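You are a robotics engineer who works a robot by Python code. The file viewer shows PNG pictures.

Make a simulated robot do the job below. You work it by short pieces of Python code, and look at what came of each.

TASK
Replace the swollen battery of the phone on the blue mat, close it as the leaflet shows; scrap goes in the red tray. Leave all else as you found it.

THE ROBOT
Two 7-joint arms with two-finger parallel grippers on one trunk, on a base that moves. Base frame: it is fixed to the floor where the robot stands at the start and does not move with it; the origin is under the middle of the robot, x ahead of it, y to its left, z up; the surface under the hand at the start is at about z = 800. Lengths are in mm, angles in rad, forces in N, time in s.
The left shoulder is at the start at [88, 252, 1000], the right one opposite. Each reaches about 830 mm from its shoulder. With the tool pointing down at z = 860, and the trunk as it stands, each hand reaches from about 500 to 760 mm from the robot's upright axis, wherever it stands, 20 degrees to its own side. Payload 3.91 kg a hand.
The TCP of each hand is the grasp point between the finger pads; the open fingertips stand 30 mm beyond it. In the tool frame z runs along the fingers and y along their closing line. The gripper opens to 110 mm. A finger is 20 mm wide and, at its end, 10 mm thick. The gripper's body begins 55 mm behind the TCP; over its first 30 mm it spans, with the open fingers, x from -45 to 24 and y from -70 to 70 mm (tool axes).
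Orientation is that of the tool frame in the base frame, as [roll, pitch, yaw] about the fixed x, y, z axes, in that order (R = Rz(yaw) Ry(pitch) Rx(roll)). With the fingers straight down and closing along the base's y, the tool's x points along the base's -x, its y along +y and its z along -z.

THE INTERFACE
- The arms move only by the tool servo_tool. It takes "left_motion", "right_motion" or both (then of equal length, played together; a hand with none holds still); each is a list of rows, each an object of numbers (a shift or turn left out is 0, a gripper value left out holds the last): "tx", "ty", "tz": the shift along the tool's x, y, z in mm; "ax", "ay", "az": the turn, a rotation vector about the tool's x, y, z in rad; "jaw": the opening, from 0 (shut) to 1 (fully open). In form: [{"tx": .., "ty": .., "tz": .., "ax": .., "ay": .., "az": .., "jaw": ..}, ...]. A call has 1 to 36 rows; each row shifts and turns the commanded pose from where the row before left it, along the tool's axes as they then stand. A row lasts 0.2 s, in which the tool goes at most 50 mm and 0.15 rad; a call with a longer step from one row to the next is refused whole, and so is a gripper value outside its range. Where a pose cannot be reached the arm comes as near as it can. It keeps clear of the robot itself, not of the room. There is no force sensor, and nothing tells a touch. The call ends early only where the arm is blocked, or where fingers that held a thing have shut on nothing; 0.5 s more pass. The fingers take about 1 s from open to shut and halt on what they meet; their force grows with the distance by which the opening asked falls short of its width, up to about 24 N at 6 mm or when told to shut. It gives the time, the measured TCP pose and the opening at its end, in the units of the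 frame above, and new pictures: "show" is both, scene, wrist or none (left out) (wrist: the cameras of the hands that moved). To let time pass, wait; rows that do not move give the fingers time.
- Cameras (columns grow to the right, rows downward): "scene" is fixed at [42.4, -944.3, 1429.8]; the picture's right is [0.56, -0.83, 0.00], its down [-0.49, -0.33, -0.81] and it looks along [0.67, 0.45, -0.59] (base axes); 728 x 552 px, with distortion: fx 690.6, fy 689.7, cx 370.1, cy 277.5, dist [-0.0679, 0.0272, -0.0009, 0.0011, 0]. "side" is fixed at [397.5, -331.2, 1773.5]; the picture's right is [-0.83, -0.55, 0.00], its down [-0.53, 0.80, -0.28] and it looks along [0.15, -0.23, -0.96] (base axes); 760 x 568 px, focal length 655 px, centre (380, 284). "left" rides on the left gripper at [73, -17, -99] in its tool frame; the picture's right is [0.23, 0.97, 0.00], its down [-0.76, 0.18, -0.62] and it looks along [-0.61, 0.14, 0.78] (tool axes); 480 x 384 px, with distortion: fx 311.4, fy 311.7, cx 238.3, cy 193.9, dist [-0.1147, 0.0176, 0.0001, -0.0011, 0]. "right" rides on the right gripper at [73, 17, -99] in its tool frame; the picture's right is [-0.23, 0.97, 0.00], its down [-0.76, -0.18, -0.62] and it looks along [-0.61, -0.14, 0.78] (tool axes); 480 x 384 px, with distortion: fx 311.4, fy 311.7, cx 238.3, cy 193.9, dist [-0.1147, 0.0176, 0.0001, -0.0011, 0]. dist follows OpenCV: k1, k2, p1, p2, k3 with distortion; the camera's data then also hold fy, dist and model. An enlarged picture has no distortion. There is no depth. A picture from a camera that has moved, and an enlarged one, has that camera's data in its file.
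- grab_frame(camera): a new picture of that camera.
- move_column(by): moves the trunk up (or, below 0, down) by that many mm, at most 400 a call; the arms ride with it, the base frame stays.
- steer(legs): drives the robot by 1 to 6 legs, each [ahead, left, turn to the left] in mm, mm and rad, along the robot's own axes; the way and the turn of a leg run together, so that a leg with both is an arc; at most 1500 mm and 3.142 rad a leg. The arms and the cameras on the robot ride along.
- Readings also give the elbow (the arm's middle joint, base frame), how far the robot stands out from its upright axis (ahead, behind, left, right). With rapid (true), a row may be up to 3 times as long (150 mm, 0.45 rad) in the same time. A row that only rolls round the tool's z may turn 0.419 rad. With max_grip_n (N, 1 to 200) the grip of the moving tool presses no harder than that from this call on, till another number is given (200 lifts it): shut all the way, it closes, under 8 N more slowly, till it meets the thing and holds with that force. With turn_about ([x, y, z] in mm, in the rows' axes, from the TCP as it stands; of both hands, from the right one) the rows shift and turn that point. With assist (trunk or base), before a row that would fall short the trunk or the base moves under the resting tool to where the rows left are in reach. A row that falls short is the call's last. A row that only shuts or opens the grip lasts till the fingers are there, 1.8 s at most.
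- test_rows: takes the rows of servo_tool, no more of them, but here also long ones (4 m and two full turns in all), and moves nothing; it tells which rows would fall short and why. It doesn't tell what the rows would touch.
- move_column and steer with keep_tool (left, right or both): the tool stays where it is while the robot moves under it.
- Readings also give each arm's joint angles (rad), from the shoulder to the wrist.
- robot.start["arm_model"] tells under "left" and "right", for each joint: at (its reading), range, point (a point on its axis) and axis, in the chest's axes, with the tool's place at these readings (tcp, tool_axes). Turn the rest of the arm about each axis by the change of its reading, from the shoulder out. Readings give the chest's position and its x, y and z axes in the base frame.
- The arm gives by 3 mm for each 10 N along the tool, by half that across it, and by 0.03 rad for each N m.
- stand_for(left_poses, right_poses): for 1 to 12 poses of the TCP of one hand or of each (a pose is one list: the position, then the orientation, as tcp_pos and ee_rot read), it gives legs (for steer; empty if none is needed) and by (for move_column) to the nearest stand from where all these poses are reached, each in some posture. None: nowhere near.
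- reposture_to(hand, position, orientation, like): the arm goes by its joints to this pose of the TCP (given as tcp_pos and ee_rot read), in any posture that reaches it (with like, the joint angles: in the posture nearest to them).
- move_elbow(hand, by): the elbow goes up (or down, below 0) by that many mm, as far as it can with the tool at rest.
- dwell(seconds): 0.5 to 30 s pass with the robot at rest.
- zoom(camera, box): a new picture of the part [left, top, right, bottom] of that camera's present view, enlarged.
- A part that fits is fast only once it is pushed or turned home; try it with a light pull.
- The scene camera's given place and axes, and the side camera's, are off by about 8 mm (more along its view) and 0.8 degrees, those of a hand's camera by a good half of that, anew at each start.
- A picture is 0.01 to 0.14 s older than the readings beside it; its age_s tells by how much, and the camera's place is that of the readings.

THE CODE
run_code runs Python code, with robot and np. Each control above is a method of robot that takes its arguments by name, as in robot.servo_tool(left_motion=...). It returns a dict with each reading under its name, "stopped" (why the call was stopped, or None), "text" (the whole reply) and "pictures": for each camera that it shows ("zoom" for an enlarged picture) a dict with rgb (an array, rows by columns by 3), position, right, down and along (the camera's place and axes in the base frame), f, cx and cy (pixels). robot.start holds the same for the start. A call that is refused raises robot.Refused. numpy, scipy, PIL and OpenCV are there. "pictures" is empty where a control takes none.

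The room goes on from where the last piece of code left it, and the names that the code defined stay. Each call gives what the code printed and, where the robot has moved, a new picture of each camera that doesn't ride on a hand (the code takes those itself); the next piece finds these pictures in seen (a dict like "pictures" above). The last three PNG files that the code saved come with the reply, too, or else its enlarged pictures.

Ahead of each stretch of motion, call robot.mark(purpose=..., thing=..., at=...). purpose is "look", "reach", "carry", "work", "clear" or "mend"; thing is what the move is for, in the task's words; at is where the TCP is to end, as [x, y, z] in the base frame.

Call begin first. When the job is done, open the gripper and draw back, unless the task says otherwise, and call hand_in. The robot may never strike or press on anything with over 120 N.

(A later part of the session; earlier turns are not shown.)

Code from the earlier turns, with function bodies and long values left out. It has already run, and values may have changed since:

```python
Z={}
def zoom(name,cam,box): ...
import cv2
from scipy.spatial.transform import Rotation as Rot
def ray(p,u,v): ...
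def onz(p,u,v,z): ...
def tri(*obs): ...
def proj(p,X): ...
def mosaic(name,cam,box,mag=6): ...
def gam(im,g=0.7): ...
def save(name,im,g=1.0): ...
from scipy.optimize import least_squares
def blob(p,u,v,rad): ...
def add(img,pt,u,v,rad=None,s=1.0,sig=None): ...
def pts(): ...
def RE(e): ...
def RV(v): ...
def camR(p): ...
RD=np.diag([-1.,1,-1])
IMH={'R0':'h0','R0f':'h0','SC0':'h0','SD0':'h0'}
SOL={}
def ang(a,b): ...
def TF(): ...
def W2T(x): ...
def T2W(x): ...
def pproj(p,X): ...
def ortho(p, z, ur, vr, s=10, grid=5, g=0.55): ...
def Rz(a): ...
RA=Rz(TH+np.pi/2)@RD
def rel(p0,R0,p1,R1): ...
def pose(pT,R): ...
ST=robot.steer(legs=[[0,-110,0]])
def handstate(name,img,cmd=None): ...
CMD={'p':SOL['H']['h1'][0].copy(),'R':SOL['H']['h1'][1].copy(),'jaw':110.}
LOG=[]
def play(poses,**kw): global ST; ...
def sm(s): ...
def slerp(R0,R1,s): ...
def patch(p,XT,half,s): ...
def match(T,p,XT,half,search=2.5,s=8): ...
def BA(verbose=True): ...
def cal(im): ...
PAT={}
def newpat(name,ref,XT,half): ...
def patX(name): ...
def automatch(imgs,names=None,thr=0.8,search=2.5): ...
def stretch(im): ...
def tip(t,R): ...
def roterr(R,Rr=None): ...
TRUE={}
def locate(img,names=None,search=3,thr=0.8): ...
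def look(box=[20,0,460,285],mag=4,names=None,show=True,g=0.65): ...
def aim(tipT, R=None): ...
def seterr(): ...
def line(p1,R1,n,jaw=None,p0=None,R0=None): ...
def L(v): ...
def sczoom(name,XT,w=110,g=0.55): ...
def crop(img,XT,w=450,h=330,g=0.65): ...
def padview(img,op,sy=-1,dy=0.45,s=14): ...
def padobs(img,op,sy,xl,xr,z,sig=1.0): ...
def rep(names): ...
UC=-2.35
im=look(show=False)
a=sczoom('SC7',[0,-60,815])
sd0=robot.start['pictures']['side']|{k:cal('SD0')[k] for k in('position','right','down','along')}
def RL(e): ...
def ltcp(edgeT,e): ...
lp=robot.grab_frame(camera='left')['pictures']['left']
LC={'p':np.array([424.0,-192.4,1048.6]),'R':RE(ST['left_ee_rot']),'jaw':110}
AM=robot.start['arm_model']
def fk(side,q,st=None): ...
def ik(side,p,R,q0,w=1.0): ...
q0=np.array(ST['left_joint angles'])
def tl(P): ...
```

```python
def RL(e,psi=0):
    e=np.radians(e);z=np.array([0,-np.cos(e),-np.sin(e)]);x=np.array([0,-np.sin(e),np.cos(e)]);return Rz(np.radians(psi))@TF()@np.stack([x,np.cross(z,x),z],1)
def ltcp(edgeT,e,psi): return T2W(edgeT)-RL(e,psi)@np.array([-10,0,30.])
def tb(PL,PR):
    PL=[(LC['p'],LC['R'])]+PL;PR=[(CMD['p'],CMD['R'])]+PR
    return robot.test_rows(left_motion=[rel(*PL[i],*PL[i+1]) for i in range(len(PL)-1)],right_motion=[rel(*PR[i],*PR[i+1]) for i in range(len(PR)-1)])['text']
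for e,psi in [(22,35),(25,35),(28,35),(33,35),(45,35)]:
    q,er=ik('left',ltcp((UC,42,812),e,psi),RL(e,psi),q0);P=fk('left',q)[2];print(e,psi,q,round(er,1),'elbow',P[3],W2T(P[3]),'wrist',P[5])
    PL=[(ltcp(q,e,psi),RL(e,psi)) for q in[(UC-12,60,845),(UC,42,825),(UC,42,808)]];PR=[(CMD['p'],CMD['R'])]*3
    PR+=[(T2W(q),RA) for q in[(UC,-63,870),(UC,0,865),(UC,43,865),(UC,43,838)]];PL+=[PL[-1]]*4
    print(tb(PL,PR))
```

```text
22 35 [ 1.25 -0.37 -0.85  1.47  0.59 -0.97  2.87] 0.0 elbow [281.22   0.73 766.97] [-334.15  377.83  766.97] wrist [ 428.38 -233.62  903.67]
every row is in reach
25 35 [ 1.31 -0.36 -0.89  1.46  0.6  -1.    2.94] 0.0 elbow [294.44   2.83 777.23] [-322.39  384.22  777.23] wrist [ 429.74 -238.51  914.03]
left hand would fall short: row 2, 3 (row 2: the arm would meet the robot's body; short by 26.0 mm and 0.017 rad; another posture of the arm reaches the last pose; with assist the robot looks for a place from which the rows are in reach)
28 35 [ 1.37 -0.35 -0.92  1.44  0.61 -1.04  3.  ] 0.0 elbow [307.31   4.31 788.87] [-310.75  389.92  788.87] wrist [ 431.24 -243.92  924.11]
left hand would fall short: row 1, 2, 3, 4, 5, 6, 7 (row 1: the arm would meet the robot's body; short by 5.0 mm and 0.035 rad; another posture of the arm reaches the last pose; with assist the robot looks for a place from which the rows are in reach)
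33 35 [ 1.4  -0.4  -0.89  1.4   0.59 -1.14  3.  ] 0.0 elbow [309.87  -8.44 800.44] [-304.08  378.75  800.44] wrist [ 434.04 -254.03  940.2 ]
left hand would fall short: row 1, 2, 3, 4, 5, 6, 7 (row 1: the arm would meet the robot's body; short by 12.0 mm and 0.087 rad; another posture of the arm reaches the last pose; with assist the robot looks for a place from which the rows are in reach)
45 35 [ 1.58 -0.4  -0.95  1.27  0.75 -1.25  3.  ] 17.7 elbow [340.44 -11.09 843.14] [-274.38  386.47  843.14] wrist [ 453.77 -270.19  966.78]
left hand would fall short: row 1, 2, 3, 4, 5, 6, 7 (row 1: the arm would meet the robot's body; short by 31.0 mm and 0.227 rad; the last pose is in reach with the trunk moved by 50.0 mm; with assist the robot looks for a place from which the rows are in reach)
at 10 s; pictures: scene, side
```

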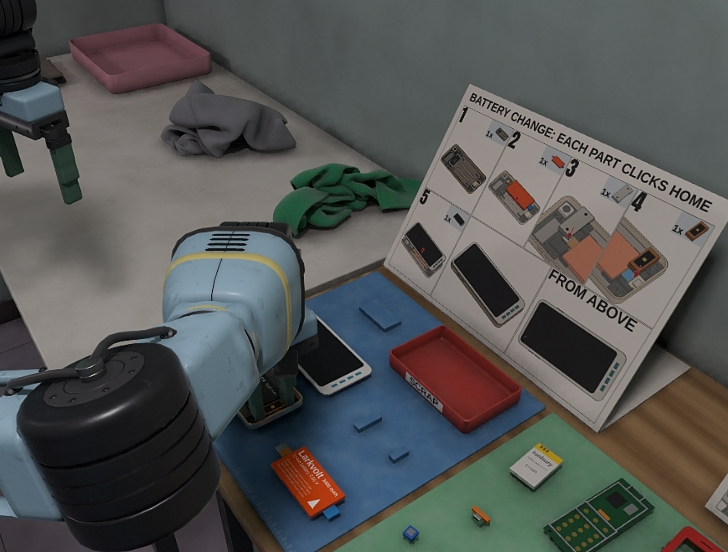

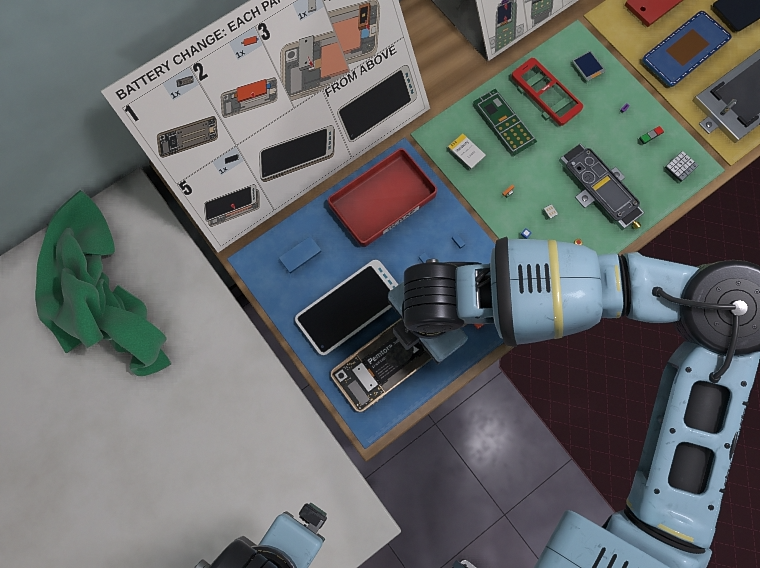

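```python
def ik_e(side,p,R,q0,ez,free=False):
    rg=np.array(AM[side]['range'])
    if free: rg=rg+np.array([-3,3])
    def res(q):
        t,Rr,P=fk(side,q);return np.concatenate([t-p,200*Rot.from_matrix(Rr@R.T).as_rotvec(),[P[3,2]-ez],0.1*(q-q0)])
    o=least_squares(res,np.clip(q0,rg[:,0]+1e-3,rg[:,1]-1e-3),bounds=(rg[:,0],rg[:,1]));return o.x,np.linalg.norm(o.fun[:7])
for e,psi,v in [(24,35,42),(24,28,42),(24,20,42),(24,15,30)]:
    q=np.array([1.8,-0.2,-1.2,1.3,2,-0.4,2.])
    for ez in (850,900,950,1000,1050,1090):
        q,er=ik_e('left',ltcp((UC,v,812),e,psi),RL(e,psi),q,ez,True);P=fk('left',q)[2];print(e,psi,q,round(er,1),'elbow',P[3])
```

```text
24 35 [ 1.69 -0.16 -1.31  1.46  0.76 -0.69  3.41] 0.0 elbow [375.33  60.96 850.  ]
24 35 [ 1.87 -0.13 -1.51  1.46  0.77 -0.55  3.66] 0.0 elbow [398.69  70.11 900.  ]
24 35 [ 2.05 -0.13 -1.69  1.46  0.7  -0.42  3.96] 0.0 elbow [410.36  68.7  950.  ]
24 35 [ 2.22 -0.17 -1.87  1.46  0.49 -0.32  4.39] 0.0 elbow [ 411.81   58.06 1000.  ]
24 35 [ 2.39 -0.24 -2.06  1.46  0.04 -0.26  5.08] 0.0 elbow [ 401.91   37.18 1050.  ]
24 35 [ 2.55 -0.33 -2.23  1.46 -0.43 -0.3   5.77] 0.0 elbow [ 382.27    9.89 1090.  ]
24 28 [ 1.68 -0.16 -1.26  1.4   1.03 -0.67  3.1 ] 0.0 elbow [375.26  60.71 850.  ]
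24 28 [ 1.87 -0.12 -1.48  1.4   1.11 -0.49  3.28] 0.0 elbow [399.1   71.92 900.  ]
24 28 [ 2.05 -0.12 -1.68  1.4   1.12 -0.32  3.49] 0.0 elbow [410.96  71.41 950.  ]
24 28 [ 2.22 -0.16 -1.88  1.4   0.93 -0.16  3.9 ] 0.0 elbow [ 412.5    60.82 1000.  ]
24 28 [ 2.4  -0.23 -2.09  1.4  -0.6  -0.1   5.67] 0.0 elbow [ 402.47   38.9  1050.  ]
24 28 [ 2.53 -0.31 -2.21  1.43 -0.75 -0.22  6.  ] 9.5 elbow [ 386.83   18.12 1086.48]
24 20 [ 1.67 -0.18 -1.19  1.29  1.31 -0.73  2.74] 0.0 elbow [373.12  53.4  850.  ]
24 20 [ 1.87 -0.13 -1.44  1.29  1.53 -0.51  2.79] 0.0 elbow [398.13  67.67 900.  ]
24 20 [ 2.05 -0.13 -1.67  1.29  1.81 -0.32  2.75] 0.0 elbow [410.28  68.36 950.  ]
24 20 [ 2.22 -0.17 -1.89  1.29  2.47 -0.16  2.32] 0.0 elbow [ 411.71   57.69 1000.  ]
24 20 [ 2.4  -0.25 -2.13  1.29  4.01 -0.19  1.03] 0.0 elbow [ 400.84   34.02 1050.  ]
24 20 [ 2.56 -0.38 -2.36  1.29  4.58 -0.39  0.72] 0.0 elbow [ 377.41   -0.5  1090.  ]
24 15 [ 1.66 -0.25 -1.13  1.19  1.41 -0.81  2.54] 0.0 elbow [366.03  32.98 850.  ]
24 15 [ 1.86 -0.19 -1.41  1.19  1.73 -0.58  2.54] 0.0 elbow [393.49  50.27 900.  ]
24 15 [ 2.04 -0.18 -1.67  1.19  2.14 -0.4   2.39] 0.0 elbow [406.11  51.84 950.  ]
24 15 [ 2.22 -0.22 -1.91  1.19  2.86 -0.28  1.92] 0.0 elbow [ 406.92   40.9  1000.  ]
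24 15 [ 2.41 -0.31 -2.18  1.19  3.87 -0.33  1.19] 0.0 elbow [ 393.74   15.14 1050.  ]
24 15 [ 2.59 -0.47 -2.48  1.19  4.49 -0.55  0.89] 0.0 elbow [ 362.92  -26.93 1090.  ]
at 10 s; pictures: none, as the robot has not moved
```

```python
r=robot.test_rows(left_motion=[{'tz':1}]);print(r.keys())
for e,psi in [(20,30),(20,34),(23,30),(23,34)]:
  for zz,ee in((812,e),(860,e-8)):
    q=np.array([2.55,-0.33,-2.23,1.46,2.6,0.3,2.7])
    for ez in (1050,1075,1100):
        q,er=ik_e('left',ltcp((UC,42,zz),ee,psi),RL(ee,psi),q,ez,True);P=fk('left',q)[2];print(ee,psi,zz,q,round(er,1),'elbow',P[3],'wrist',P[5])
```

```text
dict_keys(['stopped', 'text', 'every row is in reach', 'pictures'])
20 30 812 [ 2.4  -0.24 -2.13  1.43  2.45  0.24  2.65] 0.0 elbow [ 402.09   37.73 1050.  ] wrist [ 444.82 -226.68  896.62]
20 30 812 [ 2.49 -0.3  -2.24  1.43  2.27  0.32  2.97] 0.0 elbow [ 390.34   19.25 1075.  ] wrist [ 444.82 -226.68  896.63]
20 30 812 [ 2.6  -0.4  -2.37  1.43  2.2   0.44  3.21] 0.0 elbow [ 371.08   -6.52 1100.  ] wrist [ 444.82 -226.68  896.63]
12 30 860 [ 2.39 -0.17 -2.04  1.49  2.38  0.31  2.65] 0.0 elbow [ 408.18   58.56 1050.  ] wrist [ 443.03 -217.04  915.49]
12 30 860 [ 2.48 -0.22 -2.15  1.49  2.28  0.39  2.87] 0.0 elbow [ 399.01   43.51 1075.  ] wrist [ 443.04 -217.04  915.5 ]
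12 30 860 [ 2.58 -0.29 -2.26  1.49  2.24  0.49  3.06] 0.0 elbow [ 384.78   23.44 1100.  ] wrist [ 443.04 -217.04  915.51]
20 34 812 [ 2.4  -0.24 -2.11  1.47  2.77  0.3   2.35] 0.0 elbow [ 401.67   36.48 1050.  ] wrist [ 430.95 -229.74  896.61]
20 34 812 [ 2.49 -0.3  -2.22  1.47  2.58  0.36  2.68] 0.0 elbow [ 390.16   18.81 1075.  ] wrist [ 430.96 -229.74  896.62]
20 34 812 [ 2.6  -0.39 -2.34  1.47  2.45  0.44  2.98] 0.0 elbow [ 371.74   -5.25 1100.  ] wrist [ 430.97 -229.75  896.63]
12 34 860 [ 2.39 -0.18 -2.03  1.53  2.65  0.38  2.4 ] 0.0 elbow [ 407.71   56.76 1050.  ] wrist [ 428.5  -220.26  915.48]
12 34 860 [ 2.48 -0.23 -2.13  1.53  2.54  0.43  2.64] 0.0 elbow [ 398.62   42.28 1075.  ] wrist [ 428.51 -220.26  915.49]
12 34 860 [ 2.58 -0.29 -2.23  1.53  2.46  0.51  2.85] 0.0 elbow [ 384.71   23.27 1100.  ] wrist [ 428.51 -220.26  915.5 ]
23 30 812 [ 2.4  -0.23 -2.09  1.42  2.72  0.16  2.37] 0.0 elbow [ 402.45   38.85 1050.  ] wrist [ 445.67 -231.3   907.13]
23 30 812 [ 2.49 -0.29 -2.2   1.42  2.35  0.23  2.87] 0.0 elbow [ 391.42   21.97 1075.  ] wrist [ 445.68 -231.31  907.15]
23 30 812 [ 2.6  -0.38 -2.33  1.42  2.19  0.34  3.19] 0.0 elbow [ 373.74   -1.3  1100.  ] wrist [ 445.68 -231.31  907.16]
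15 30 860 [ 2.39 -0.16 -2.    1.49  2.57  0.23  2.45] 0.0 elbow [ 408.69   60.54 1050.  ] wrist [ 443.61 -220.18  926.56]
15 30 860 [ 2.48 -0.21 -2.1   1.49  2.37  0.3   2.77] 0.0 elbow [ 400.05   46.9  1075.  ] wrist [ 443.62 -220.19  926.57]
15 30 860 [ 2.57 -0.27 -2.21  1.49  2.26  0.39  3.02] 0.0 elbow [ 386.82   28.74 1100.  ] wrist [ 443.62 -220.19  926.58]
23 34 812 [ 2.4  -0.24 -2.07  1.46  3.03  0.25  2.08] 0.0 elbow [ 402.05   37.63 1050.  ] wrist [ 432.12 -234.3   907.13]
23 34 812 [ 2.49 -0.29 -2.18  1.46  2.74  0.28  2.51] 0.0 elbow [ 391.22   21.46 1075.  ] wrist [ 432.14 -234.3   907.14]
23 34 812 [ 2.59 -0.37 -2.29  1.46  2.51  0.35  2.9 ] 0.0 elbow [ 374.2    -0.39 1100.  ] wrist [ 432.14 -234.3   907.15]
15 34 860 [ 2.38 -0.17 -1.99  1.52  2.84  0.32  2.2 ] 0.0 elbow [ 408.23   58.75 1050.  ] wrist [ 429.3  -223.35  926.56]
15 34 860 [ 2.47 -0.21 -2.09  1.52  2.66  0.36  2.49] 0.0 elbow [ 399.67   45.63 1075.  ] wrist [ 429.31 -223.35  926.57]
15 34 860 [ 2.57 -0.27 -2.19  1.52  2.53  0.42  2.76] 0.0 elbow [ 386.69   28.38 1100.  ] wrist [ 429.31 -223.35  926.57]
at 10 s; pictures: scene, side
```

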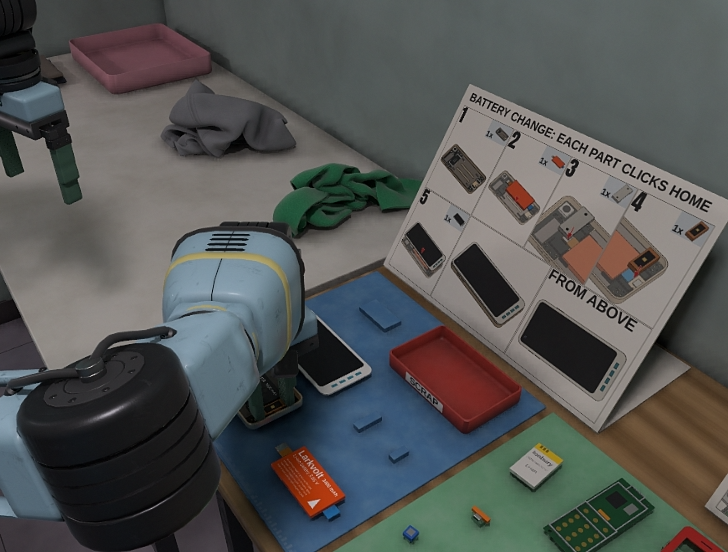

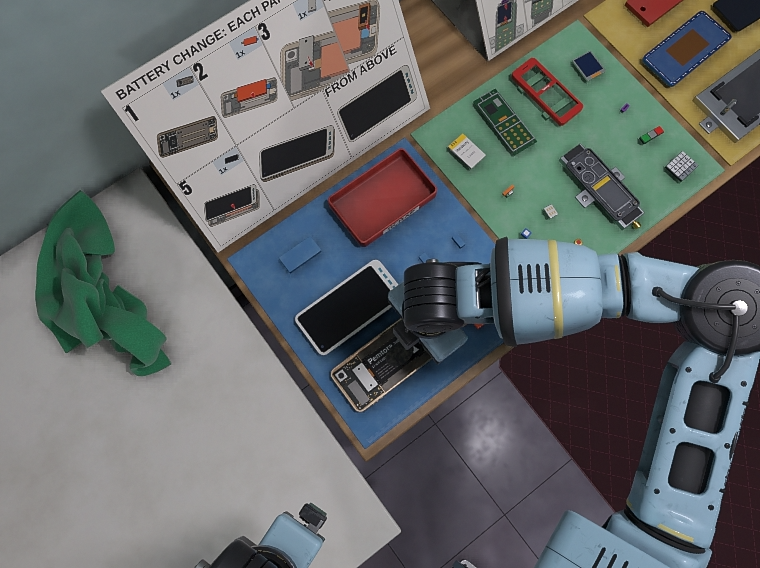

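```python
robot.mark(purpose='mend',thing='phone: set its lifted end back on the mat',at=L(T2W([-2.4,-62.7,839.5])))
play(line(T2W([-2.9,-62.7,839.6]),CMD['R'],3))
PV,RVia=ltcp((UC-8,55,872),16,33),RL(16,33)
qv,er=ik_e('left',PV,RVia,np.array([2.48,-0.2,-2.1,1.5,2.55,0.3,2.6]),1088);print(qv,er)
for s_ in np.linspace(0,1,11):
    t,R,P=fk('left',q0+(qv-q0)*s_);print(round(s_,1),'tip',W2T(tip(t,R)),'cam',W2T(t+R@[73,-17,-99]),'wrist',W2T(P[5]),'dev',round(np.linalg.norm(t-(LC['p']+(PV-LC['p'])*s_))))
```

```text
t 10.7 rows 3 stopped None cmd [ -2.9 -62.7 839.6] read [ -3.23 -62.15 839.4 ] rot err mrad [-2.75 -0.76 -4.59] op 29.0
[ 2.51 -0.16 -2.07  1.58  2.68  0.33  2.48] 7.829175665449561e-05
0.0 tip [-133.64  243.93 1019.27] cam [-196.67  203.16 1148.2 ] wrist [-133.69  243.76 1239.28] dev 2
0.1 tip [-135.67  195.75  993.92] cam [-193.09  171.16 1129.41] wrist [-130.88  228.76 1211.39] dev 30
0.2 tip [-139.59  150.93  972.61] cam [-188.76  142.5  1113.22] wrist [-128.39  216.63 1182.29] dev 58
0.3 tip [-142.7   110.56  955.42] cam [-182.13  118.25 1099.11] wrist [-126.26  207.49 1152.25] dev 82
0.4 tip [-142.37   75.7   941.91] cam [-171.95   99.39 1086.22] wrist [-124.53  201.42 1121.6 ] dev 99
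0.5 tip [-136.4    47.44  931.17] cam [-157.54   86.94 1073.48] wrist [-123.23  198.47 1090.63] dev 108
0.6 tip [-123.37   27.06  921.97] cam [-138.97   81.9  1059.85] wrist [-122.38  198.67 1059.67] dev 109
0.7 tip [-102.86   15.99  913.07] cam [-117.15   85.18 1044.49] wrist [-122.01  201.99 1029.04] dev 98
0.8 tip [-75.56  15.74 903.51] cam [ -93.73   97.42 1027.05] wrist [-122.14  208.4   999.05] dev 77
0.9 tip [-43.31  27.68 892.91] cam [ -70.91  118.86 1007.74] wrist [-122.81  217.8   970.01] dev 44
1.0 tip [ -8.85  52.69 881.61] cam [-51.17 149.07 987.35] wrist [-124.02  230.09  942.22] dev 0
at 11 s; pictures: scene, side
```

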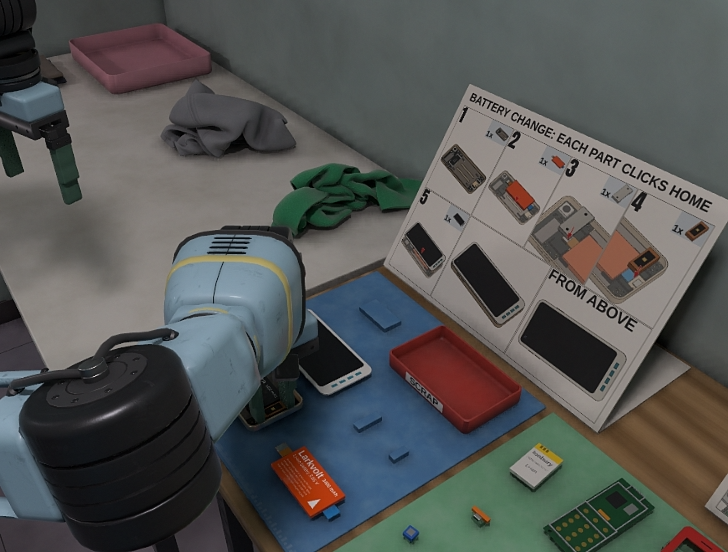

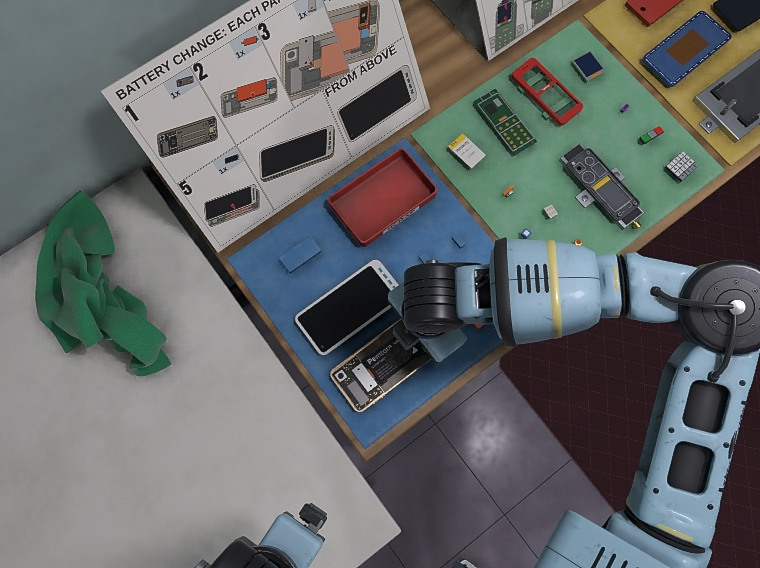

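```python
robot.mark(purpose='reach',thing='phone frame, to hold it down',at=L(ltcp((UC,42,812),21,33)))
ST=robot.reposture_to(hand='left',position=L(PV),orientation=L(Rot.from_matrix(RVia).as_euler('xyz')),like=L(qv))
print(ST['text']);LC.update(p=PV.copy(),R=RVia.copy())
print(PV,Rot.from_matrix(RE(ST['left_ee_rot'])@RVia.T).as_rotvec()*1000)
m=mosaic('L1','left',[0,0,480,290],3);save('L1',m['rgb'],0.7)
print(tl([(ltcp(q,21,33),RL(21,33)) for q in[(UC,42,825),(UC,42,806)]]))
```

```text
time_s: 14.7
left_tcp_pos: [472.8, -386.5, 890.5]
left_ee_rot: [3.126, -1.293, -1.319]
left_opening: 109.9
left_joint angles: [2.505, -0.159, -2.061, 1.58, 2.697, 0.318, 2.459]
left_elbow: [399.8, 60.6, 1086.4]
right_tcp_pos: [446.3, -524.5, 839.4]
right_ee_rot: [-3.141, -0.005, -1.914]
right_opening: 29.0
right_joint angles: [0.08, 1.955, 0.435, 2.009, 1.812, -1.311, -0.639]
right_elbow: [179.6, -666.0, 1103.6]
trunk travel left (down, up): [-259.0, 255.0]
robot x, y, heading: [-4.6, -112.1, 0.005]
stands out: [543.0, 321.0, 315.0, 634.0]
chest position: [72.2, -111.0, 1012.0]
chest axes: [[0.8117, 0.0013, -0.5841], [-0.0017, 1.0, -0.0001], [0.5841, 0.0011, 0.8117]]
[ 472.53 -386.34  889.88] [-2.45  3.81  1.36]
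left hand would fall short: row 1 (row 1: the arm would meet the robot's body; short by 22.0 mm and 0.035 rad; another posture of the arm reaches the last pose; with assist the robot looks for a place from which the rows are in reach)
at 15 s; pictures: scene, side, L1.png
```

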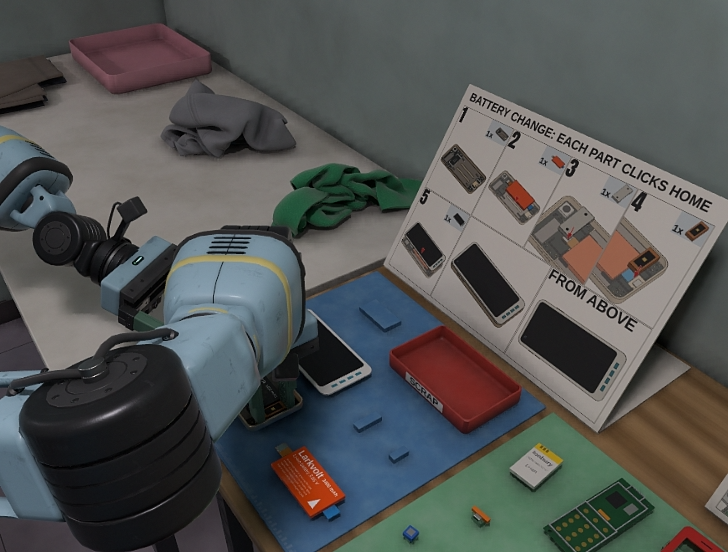

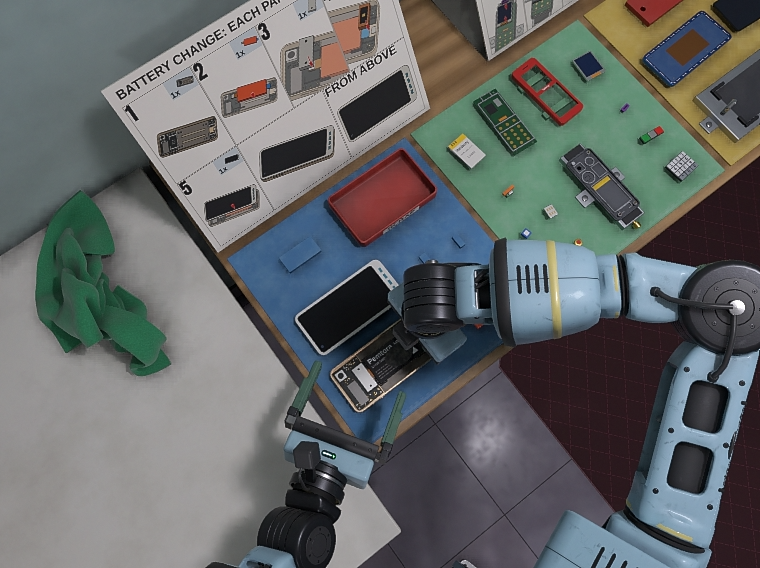

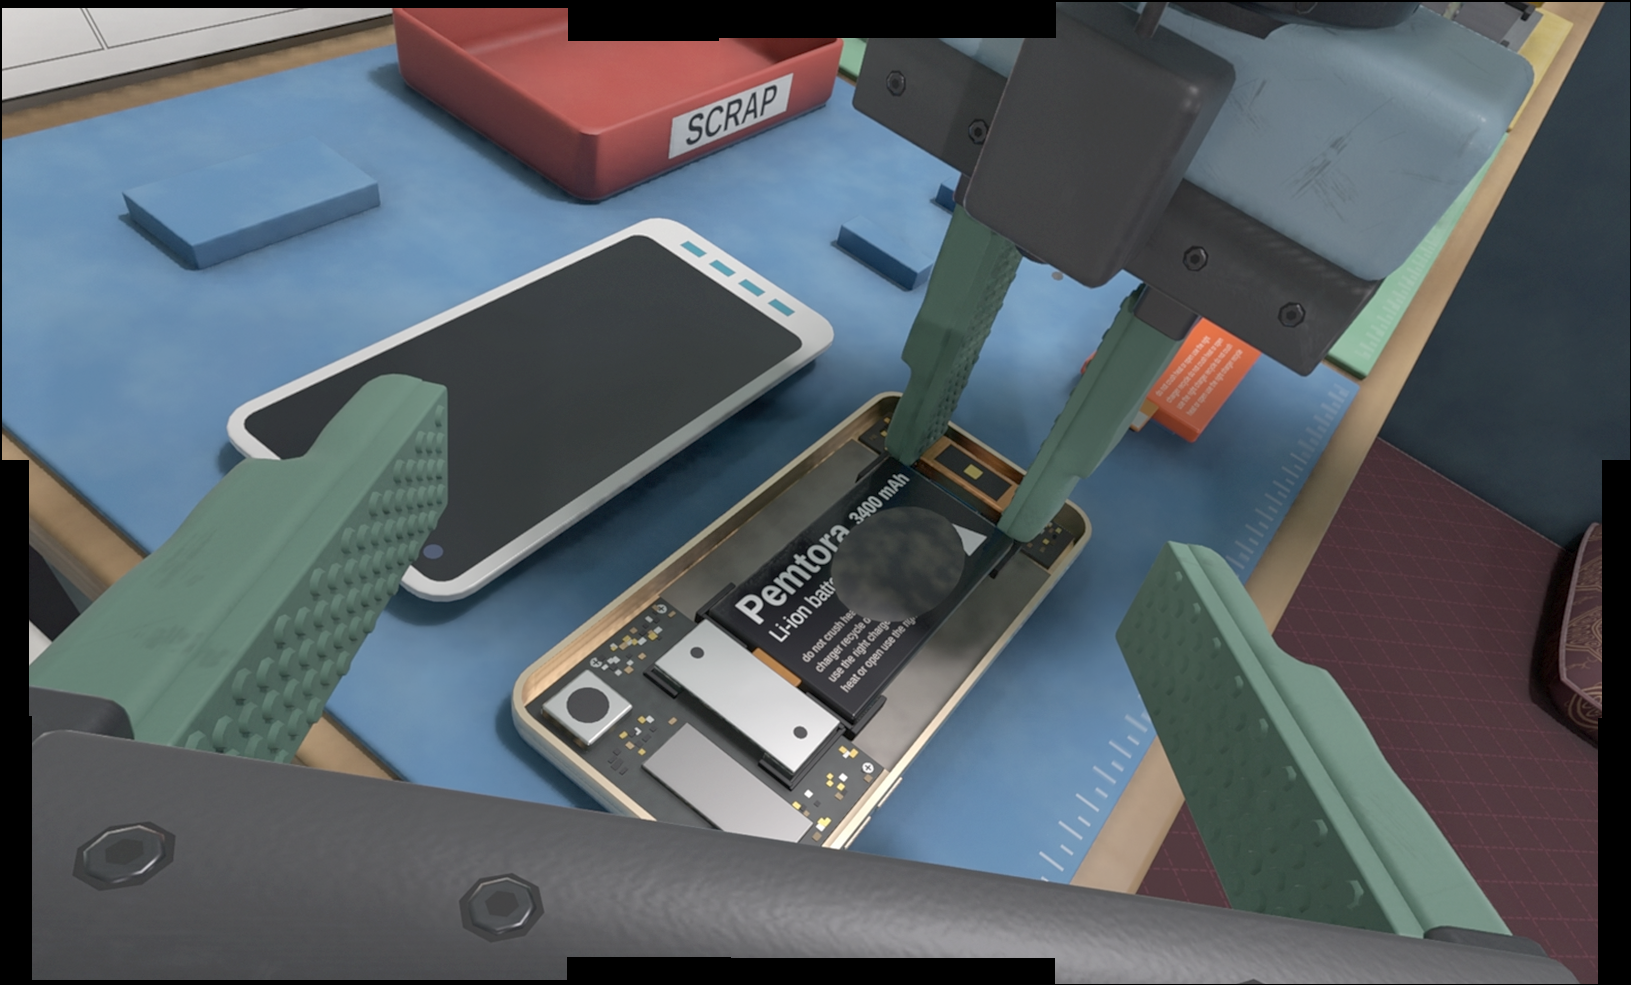

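```python
PH={'d':np.zeros(3)}   # phone shift du,dv, yaw about (UC,3)
def phmove(XT,d=None):
    d=PH['d'] if d is None else d;c=np.array([UC,3.0,0]);return (np.array(XT,float)-c)@Rz(d[2]).T+c+[d[0],d[1],0]
def marks(p,names,mv=lambda x:x,search=3,thr=0.8):
    M=[]
    for name in names:
        if name not in SOL['X']: continue
        q=PAT[name];XT=patX(name);T,ok=patch(cal(q['ref']),XT,q['half'],8)
        uv,s_=match(T,p,mv(XT),q['half'],search)
        if uv is not None and s_>thr: M.append((name,uv))
    return M
def phonepose(p,groups='bo',setit=True):
    M=marks(p,[n for n in PAT if n[0] in groups],phmove)
    A=np.array([W2T(SOL['X'][n]) for n,_ in M]);B=np.array([W2T(onz(p,*uv,SOL['X'][n][2])) for n,uv in M])
    o=least_squares(lambda d:(phmove(A,d)-B)[:,:2].ravel(),PH['d'],loss='soft_l1',f_scale=0.15)
    print('phone',len(M),'du,dv',o.x[:2],'yaw mrad',round(o.x[2]*1000,1),'rms',np.sqrt(np.mean(o.fun**2)).round(2))
    if setit: PH['d']=o.x
    return o.x
mosaic('SD8','side',[318,300,450,420],6);IMH['SD8']='h7';phonepose(cal('SD8'))
def lline(p1,R1,n,jaw=None): return line(p1,R1,n,jaw,LC['p'],LC['R'])
for e,psi,v in [(21,33,42),(19,33,42),(21,30,42),(19,30,42),(23,35,42),(21,33,46)]:
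    P=lline(ltcp((UC,v,818),e,psi),RL(e,psi),6)
    print(e,psi,v,tl([q[:2] for q in P]+[(ltcp((UC,v,807),e,psi),RL(e,psi))]))
```

```text
phone 12 du,dv [-0.38 -0.64] yaw mrad 1.0 rms 0.02
21 33 42 left hand would fall short: row 4, 5, 6 (row 4: the arm would meet the robot's body; short by 5.0 mm and 0.0 rad; another posture of the arm reaches the last pose; with assist the robot looks for a place from which the rows are in reach)
19 33 42 left hand would fall short: row 5 (row 5: the arm would meet the robot's body; short by 8.0 mm and 0.0 rad; another posture of the arm reaches the last pose; with assist the robot looks for a place from which the rows are in reach)
21 30 42 every row is in reach
19 30 42 every row is in reach
23 35 42 left hand would fall short: row 2, 4, 5, 6 (row 2: the arm would meet the robot's body; short by 9.0 mm and 0.017 rad; another posture of the arm reaches the last pose; with assist the robot looks for a place from which the rows are in reach)
21 33 46 left hand would fall short: row 5 (row 5: the arm would meet the robot's body; short by 11.0 mm and 0.017 rad; another posture of the arm reaches the last pose; with assist the robot looks for a place from which the rows are in reach)
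at 15 s; pictures: scene, side, 344_zoom.png, 345_zoom.png, 346_zoom.png
```

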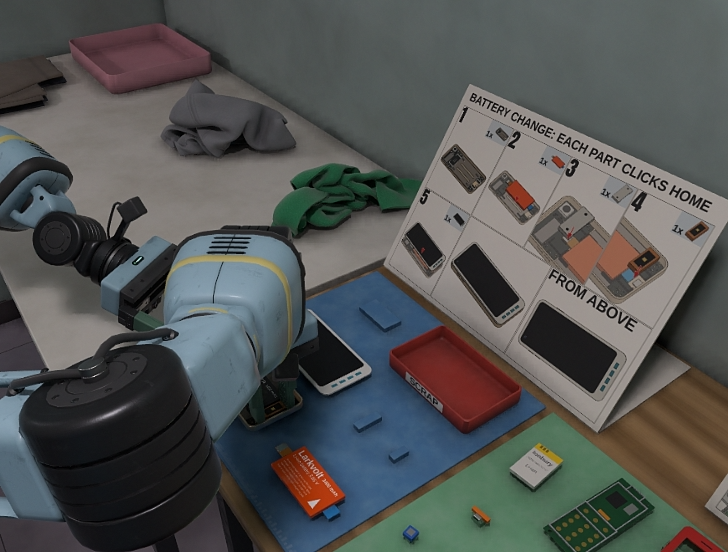

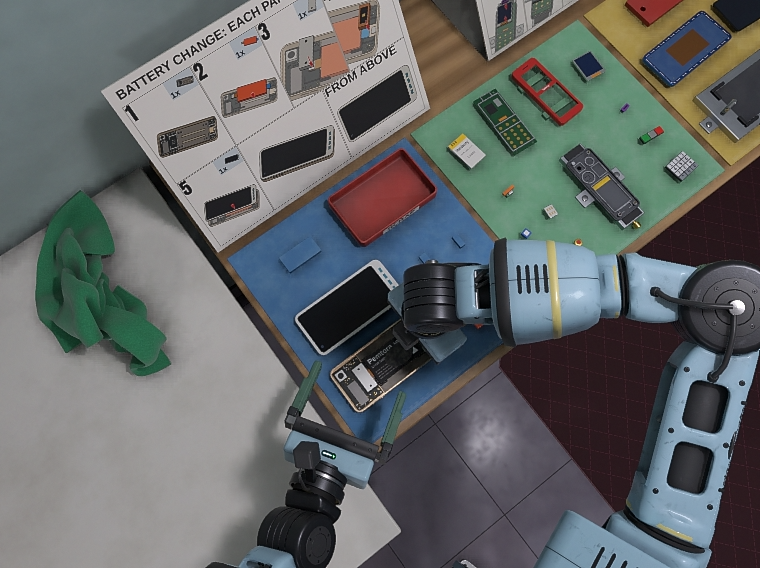

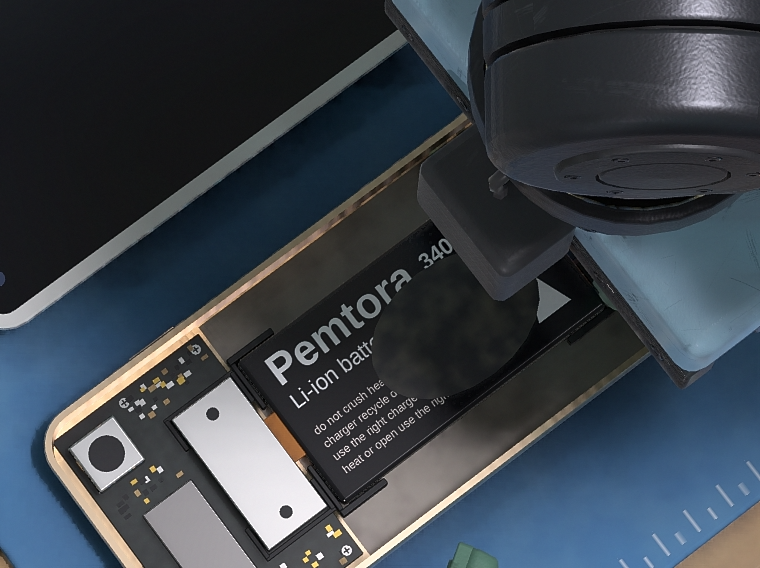

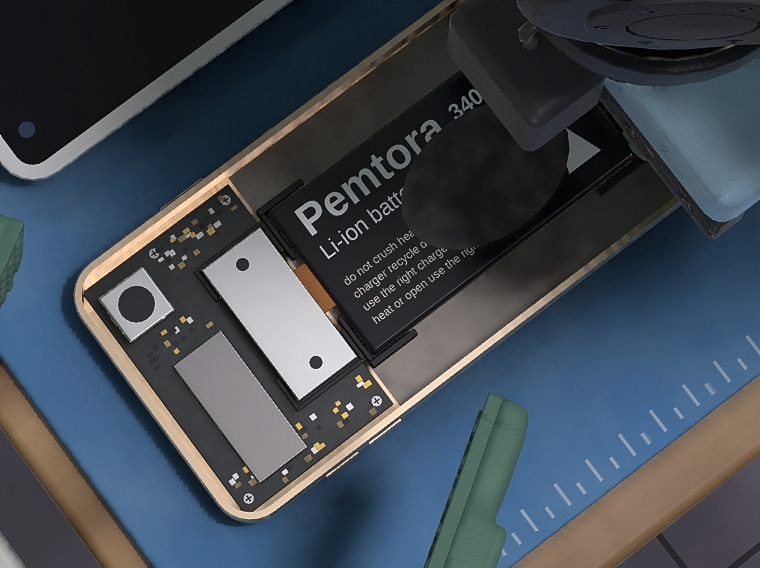

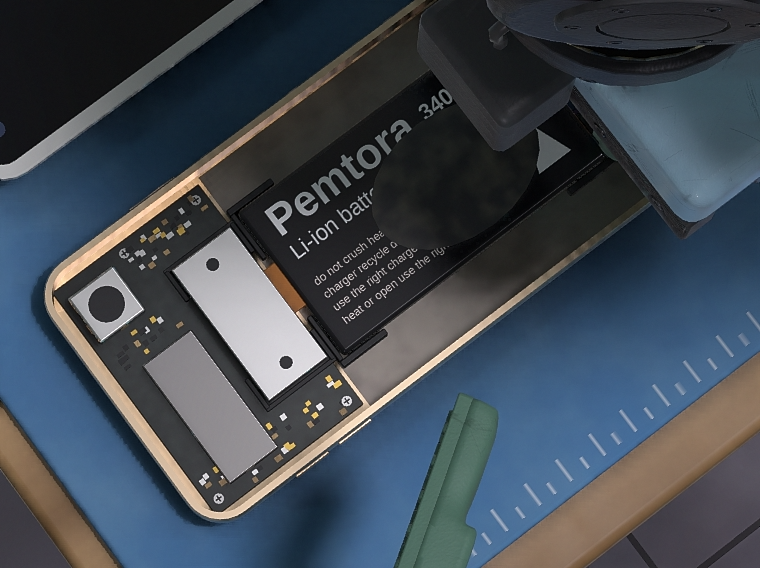

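```python
def tb2(PL,PR,jl,jr):
    PL=[(LC['p'],LC['R'])]+PL;PR=[(CMD['p'],CMD['R'])]+PR
    return robot.test_rows(left_motion=[rel(*PL[i],*PL[i+1])|{'jaw':jl/110} for i in range(len(PL)-1)],right_motion=[rel(*PR[i],*PR[i+1])|{'jaw':jr/110} for i in range(len(PR)-1)])['text']
for e,psi,v in [(21,30,43),(20,31,43),(19,32,43),(20,32,43),(21,31,43)]:
    PL=[q[:2] for q in lline(ltcp((UC,v,818),e,psi),RL(e,psi),6)]+[(ltcp((UC,v,809),e,psi),RL(e,psi))];PR=[(CMD['p'],CMD['R'])]*7
    PR+=[(T2W(q),RA) for q in[(UC,-63,870),(UC,0,865),(UC,42,865),(UC,42,838),(UC,50,838),(UC,60,838),(UC,75,838),(UC,95,838)]];PL+=[PL[-1]]*8
    print(e,psi,v,tb2(PL,PR,80,46))
```

```text
21 30 43 every row is in reach
20 31 43 every row is in reach
19 32 43 every row is in reach
20 32 43 left hand would fall short: row 5 (row 5: the arm would meet the robot's body; short by 8.0 mm and 0.017 rad; another posture of the arm reaches the last pose; with assist the robot looks for a place from which the rows are in reach)
21 31 43 left hand would fall short: row 5, 6 (row 5: the arm would meet the robot's body; short by 7.0 mm and 0.017 rad; another posture of the arm reaches the last pose; with assist the robot looks for a place from which the rows are in reach)
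at 15 s; pictures: scene, side
```

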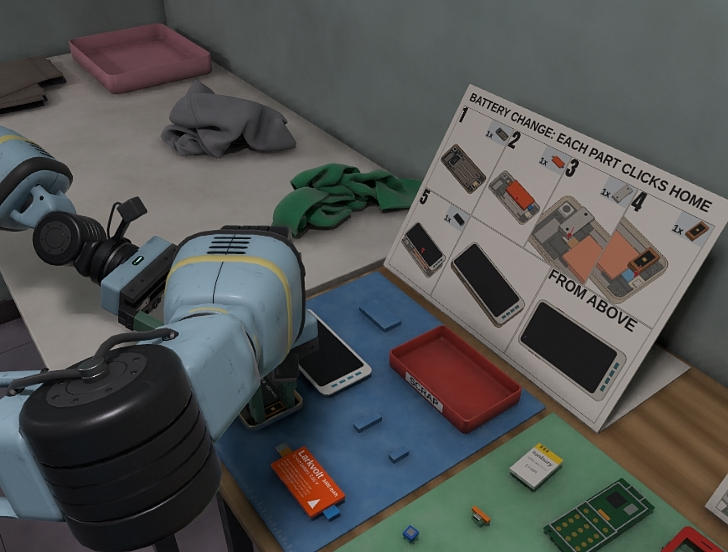

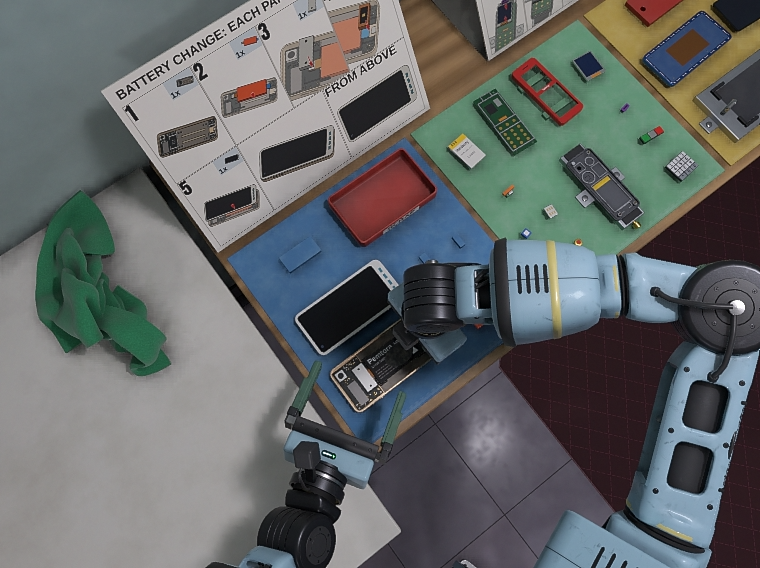

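```python
sc0=robot.start['pictures']['scene']|{k:cal('SC0')[k] for k in('position','right','down','along')}
a=cv2.resize(sc0['rgb'][360:420,35:115],None,fx=8,fy=8,interpolation=cv2.INTER_CUBIC);b=cv2.resize(sd0['rgb'][500:560,360:440],None,fx=8,fy=8,interpolation=cv2.INTER_CUBIC)
x,e=tri((sc0,62.5,392.5),(sd0,400.5,531));print(x,W2T(x),e)
# left camera by PnP
def pnp(img,P,UV,prior=None,sig=(8,8,8,12,12,12)):
    p=dict(Z[img]);o0,R0=(p['position'],camR(p)) if prior is None else prior
    def res(x):
        c=(np.array(P)-o0-x[:3])@(RV(x[3:]/1000)@R0)
        return np.concatenate([((p['f']*c[:,:2]/c[:,2:]+[p['cx'],p['cy']]-np.array(UV))/0.6).ravel(),x/np.array(sig)])
    o=least_squares(res,np.zeros(6),loss='soft_l1');R=RV(o.x[3:]/1000)@R0
    print('pnp',len(P),o.x,'rms px',(np.sqrt(np.mean(o.fun[:-6]**2))*0.6).round(2))
    p.update(position=o0+o.x[:3],right=R[:,0],down=R[:,1],along=R[:,2]);return p
X=SOL['X'];pm=lambda n:T2W(phmove(W2T(X[n])))
l1=pnp('L1',[pm('hf'),pm('hn'),pm('gold'),pm('lens'),X['dot'],X['t1'],X['t2'],X['t3'],X['t4'],X['bigFL'],X['bigNL'],X['bigNR']],
  [(697,652.5),(800,732.5),(972.5,470.5),(587.5,705),(432.5,551),(781,307.5),(751,287.5),(722,268),(693.5,249),(123,197),(193,245),(377,184)])
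s8=cal('SD8')
save('v1',np.hstack([gam(a),b]));save('v2',s8['rgb'],0.6)
t,R=np.array(ST['right_tcp_pos']),RA
for q in [(966,203),(1103,285),(1195,92),(1025,40),(1235,70)]:
    o,d=ray(l1,*q);o=R.T@(o-t);d=R.T@d;print(q,[ (o+d*(xx-o[0])/d[0]) for xx in(-35,-45,-55)])
```

```text
[ 322.51 -277.21  794.58] [-202.41  129.64  794.58] [1.0802615468446726, 1.080261546844679]
pnp 12 [-0.76 -0.72 -3.36  0.75 -3.66 -2.83] rms px 0.94
(966, 203) [array([-35.  , -17.86, -56.57]), array([-45.  , -14.17, -61.68]), array([-55.  , -10.48, -66.79])]
(1103, 285) [array([-35.  ,  14.24, -56.6 ]), array([-45.  ,  16.12, -61.71]), array([-55.  ,  17.99, -66.82])]
(1195, 92) [array([-35.  ,  12.59, -91.22]), array([-45.  ,  14.56, -94.37]), array([-55.  ,  16.53, -97.52])]
(1025, 40) [array([-35.  , -18.17, -86.1 ]), array([-45.  , -14.46, -89.54]), array([-55.  , -10.75, -92.97])]
(1235, 70) [array([-35.  ,  16.61, -96.31]), array([-45.  ,  18.35, -99.18]), array([ -55.  ,   20.09, -102.04])]
at 15 s; pictures: v1.png, v2.png
```

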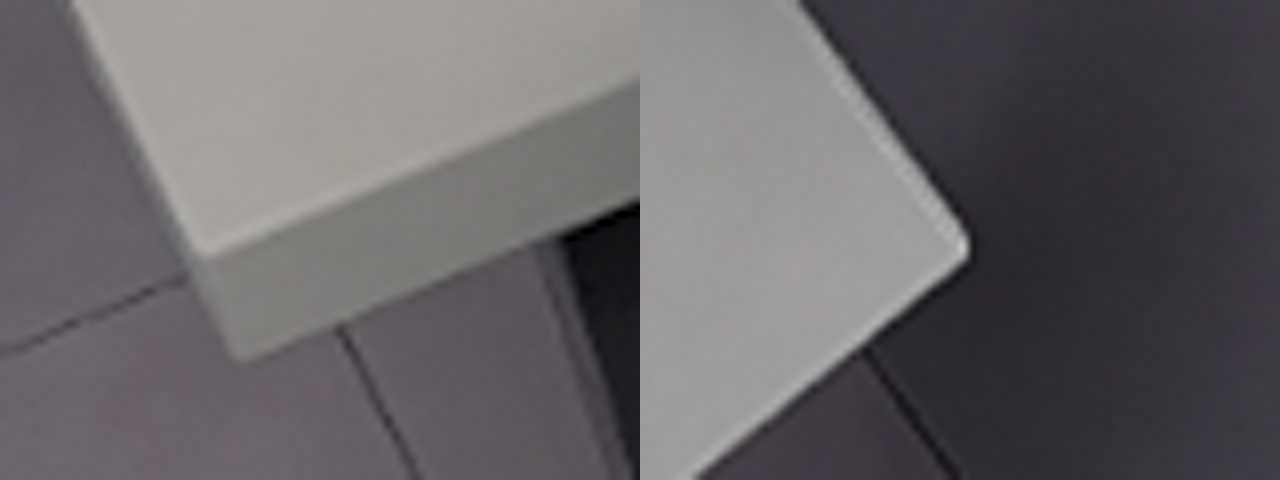

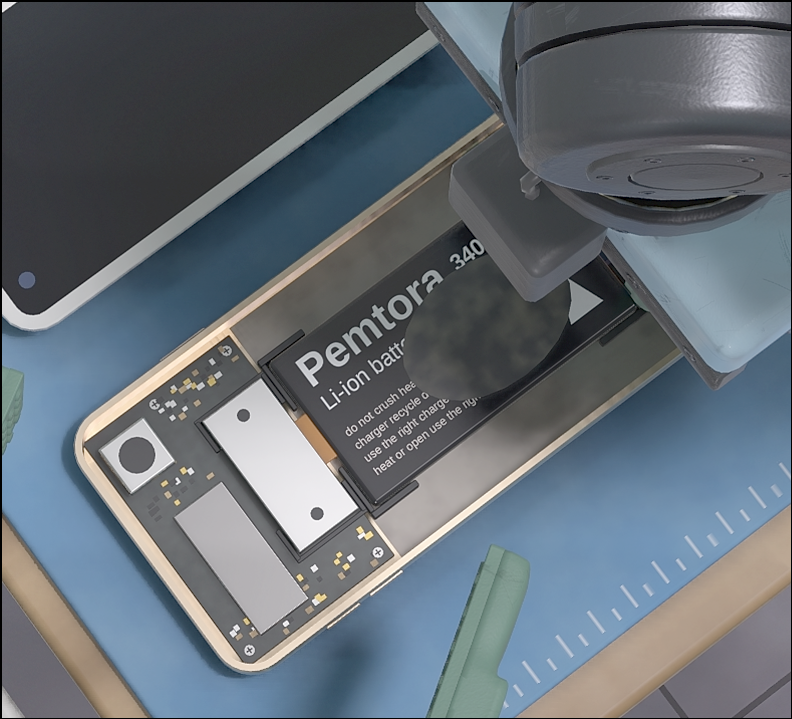

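```python
def rowsof(C,poses):
    rows=[];p0,R0=C['p'],C['R']
    for p,R,j in poses:
        r=rel(p0,R0,p,R)
        if j is not None: r['jaw']=float(np.clip(j/110,0,1))
        rows.append(r);p0,R0=p,R
    return rows
def lplay(poses,**kw):
    global ST
    ST=robot.servo_tool(left_motion=rowsof(LC,poses),**kw);LC.update(p=poses[-1][0],R=poses[-1][1])
    t,R=np.array(ST['left_tcp_pos']),RE(ST['left_ee_rot'])
    print('t',ST['time_s'],'stopped',ST['stopped'],'edge cmd',W2T(LC['p']+LC['R']@[-10,0,30]),'read',W2T(t+R@[-10,0,30]),'rot(tool)',Rot.from_matrix(LC['R'].T@R).as_rotvec()*1000,'op',ST['left_opening'],ST['left_joint angles'],ST['left_elbow'])
E_,PS=20,31
UP=UC+PH['d'][0]
P=lline(ltcp((UP,42.5,817),E_,PS),RL(E_,PS),7,78.7)+[(ltcp((UP,42.5,z),E_,PS),RL(E_,PS),None) for z in(814,811.5,809.8,808.8)]
t_=tl([q[:2] for q in P]);print(t_)
if 'every row' in t_:
    lplay(P)
    m=mosaic('L2','left',[0,0,480,290],3);save('L2',m['rgb'],0.7)
    mosaic('SD9','side',[310,300,450,440],6);IMH['SD9']='h7';phonepose(cal('SD9'));save('v2',Z['SD9']['rgb'],0.7);save('L2',Z['L2']['rgb'],0.7)
```

```text
every row is in reach
t 17.2 stopped None edge cmd [ -2.73  42.5  808.8 ] read [ -1.71  41.5  813.47] rot(tool) [ 1.95 13.27  0.56] op 78.9 [2.335, -0.206, -2.051, 1.435, 2.707, 0.216, 2.304] [408.8, 44.2, 1031.0]
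phone 12 du,dv [-0.39 -0.63] yaw mrad 0.8 rms 0.02
at 17 s; pictures: scene, side, v2.png, L2.png
```

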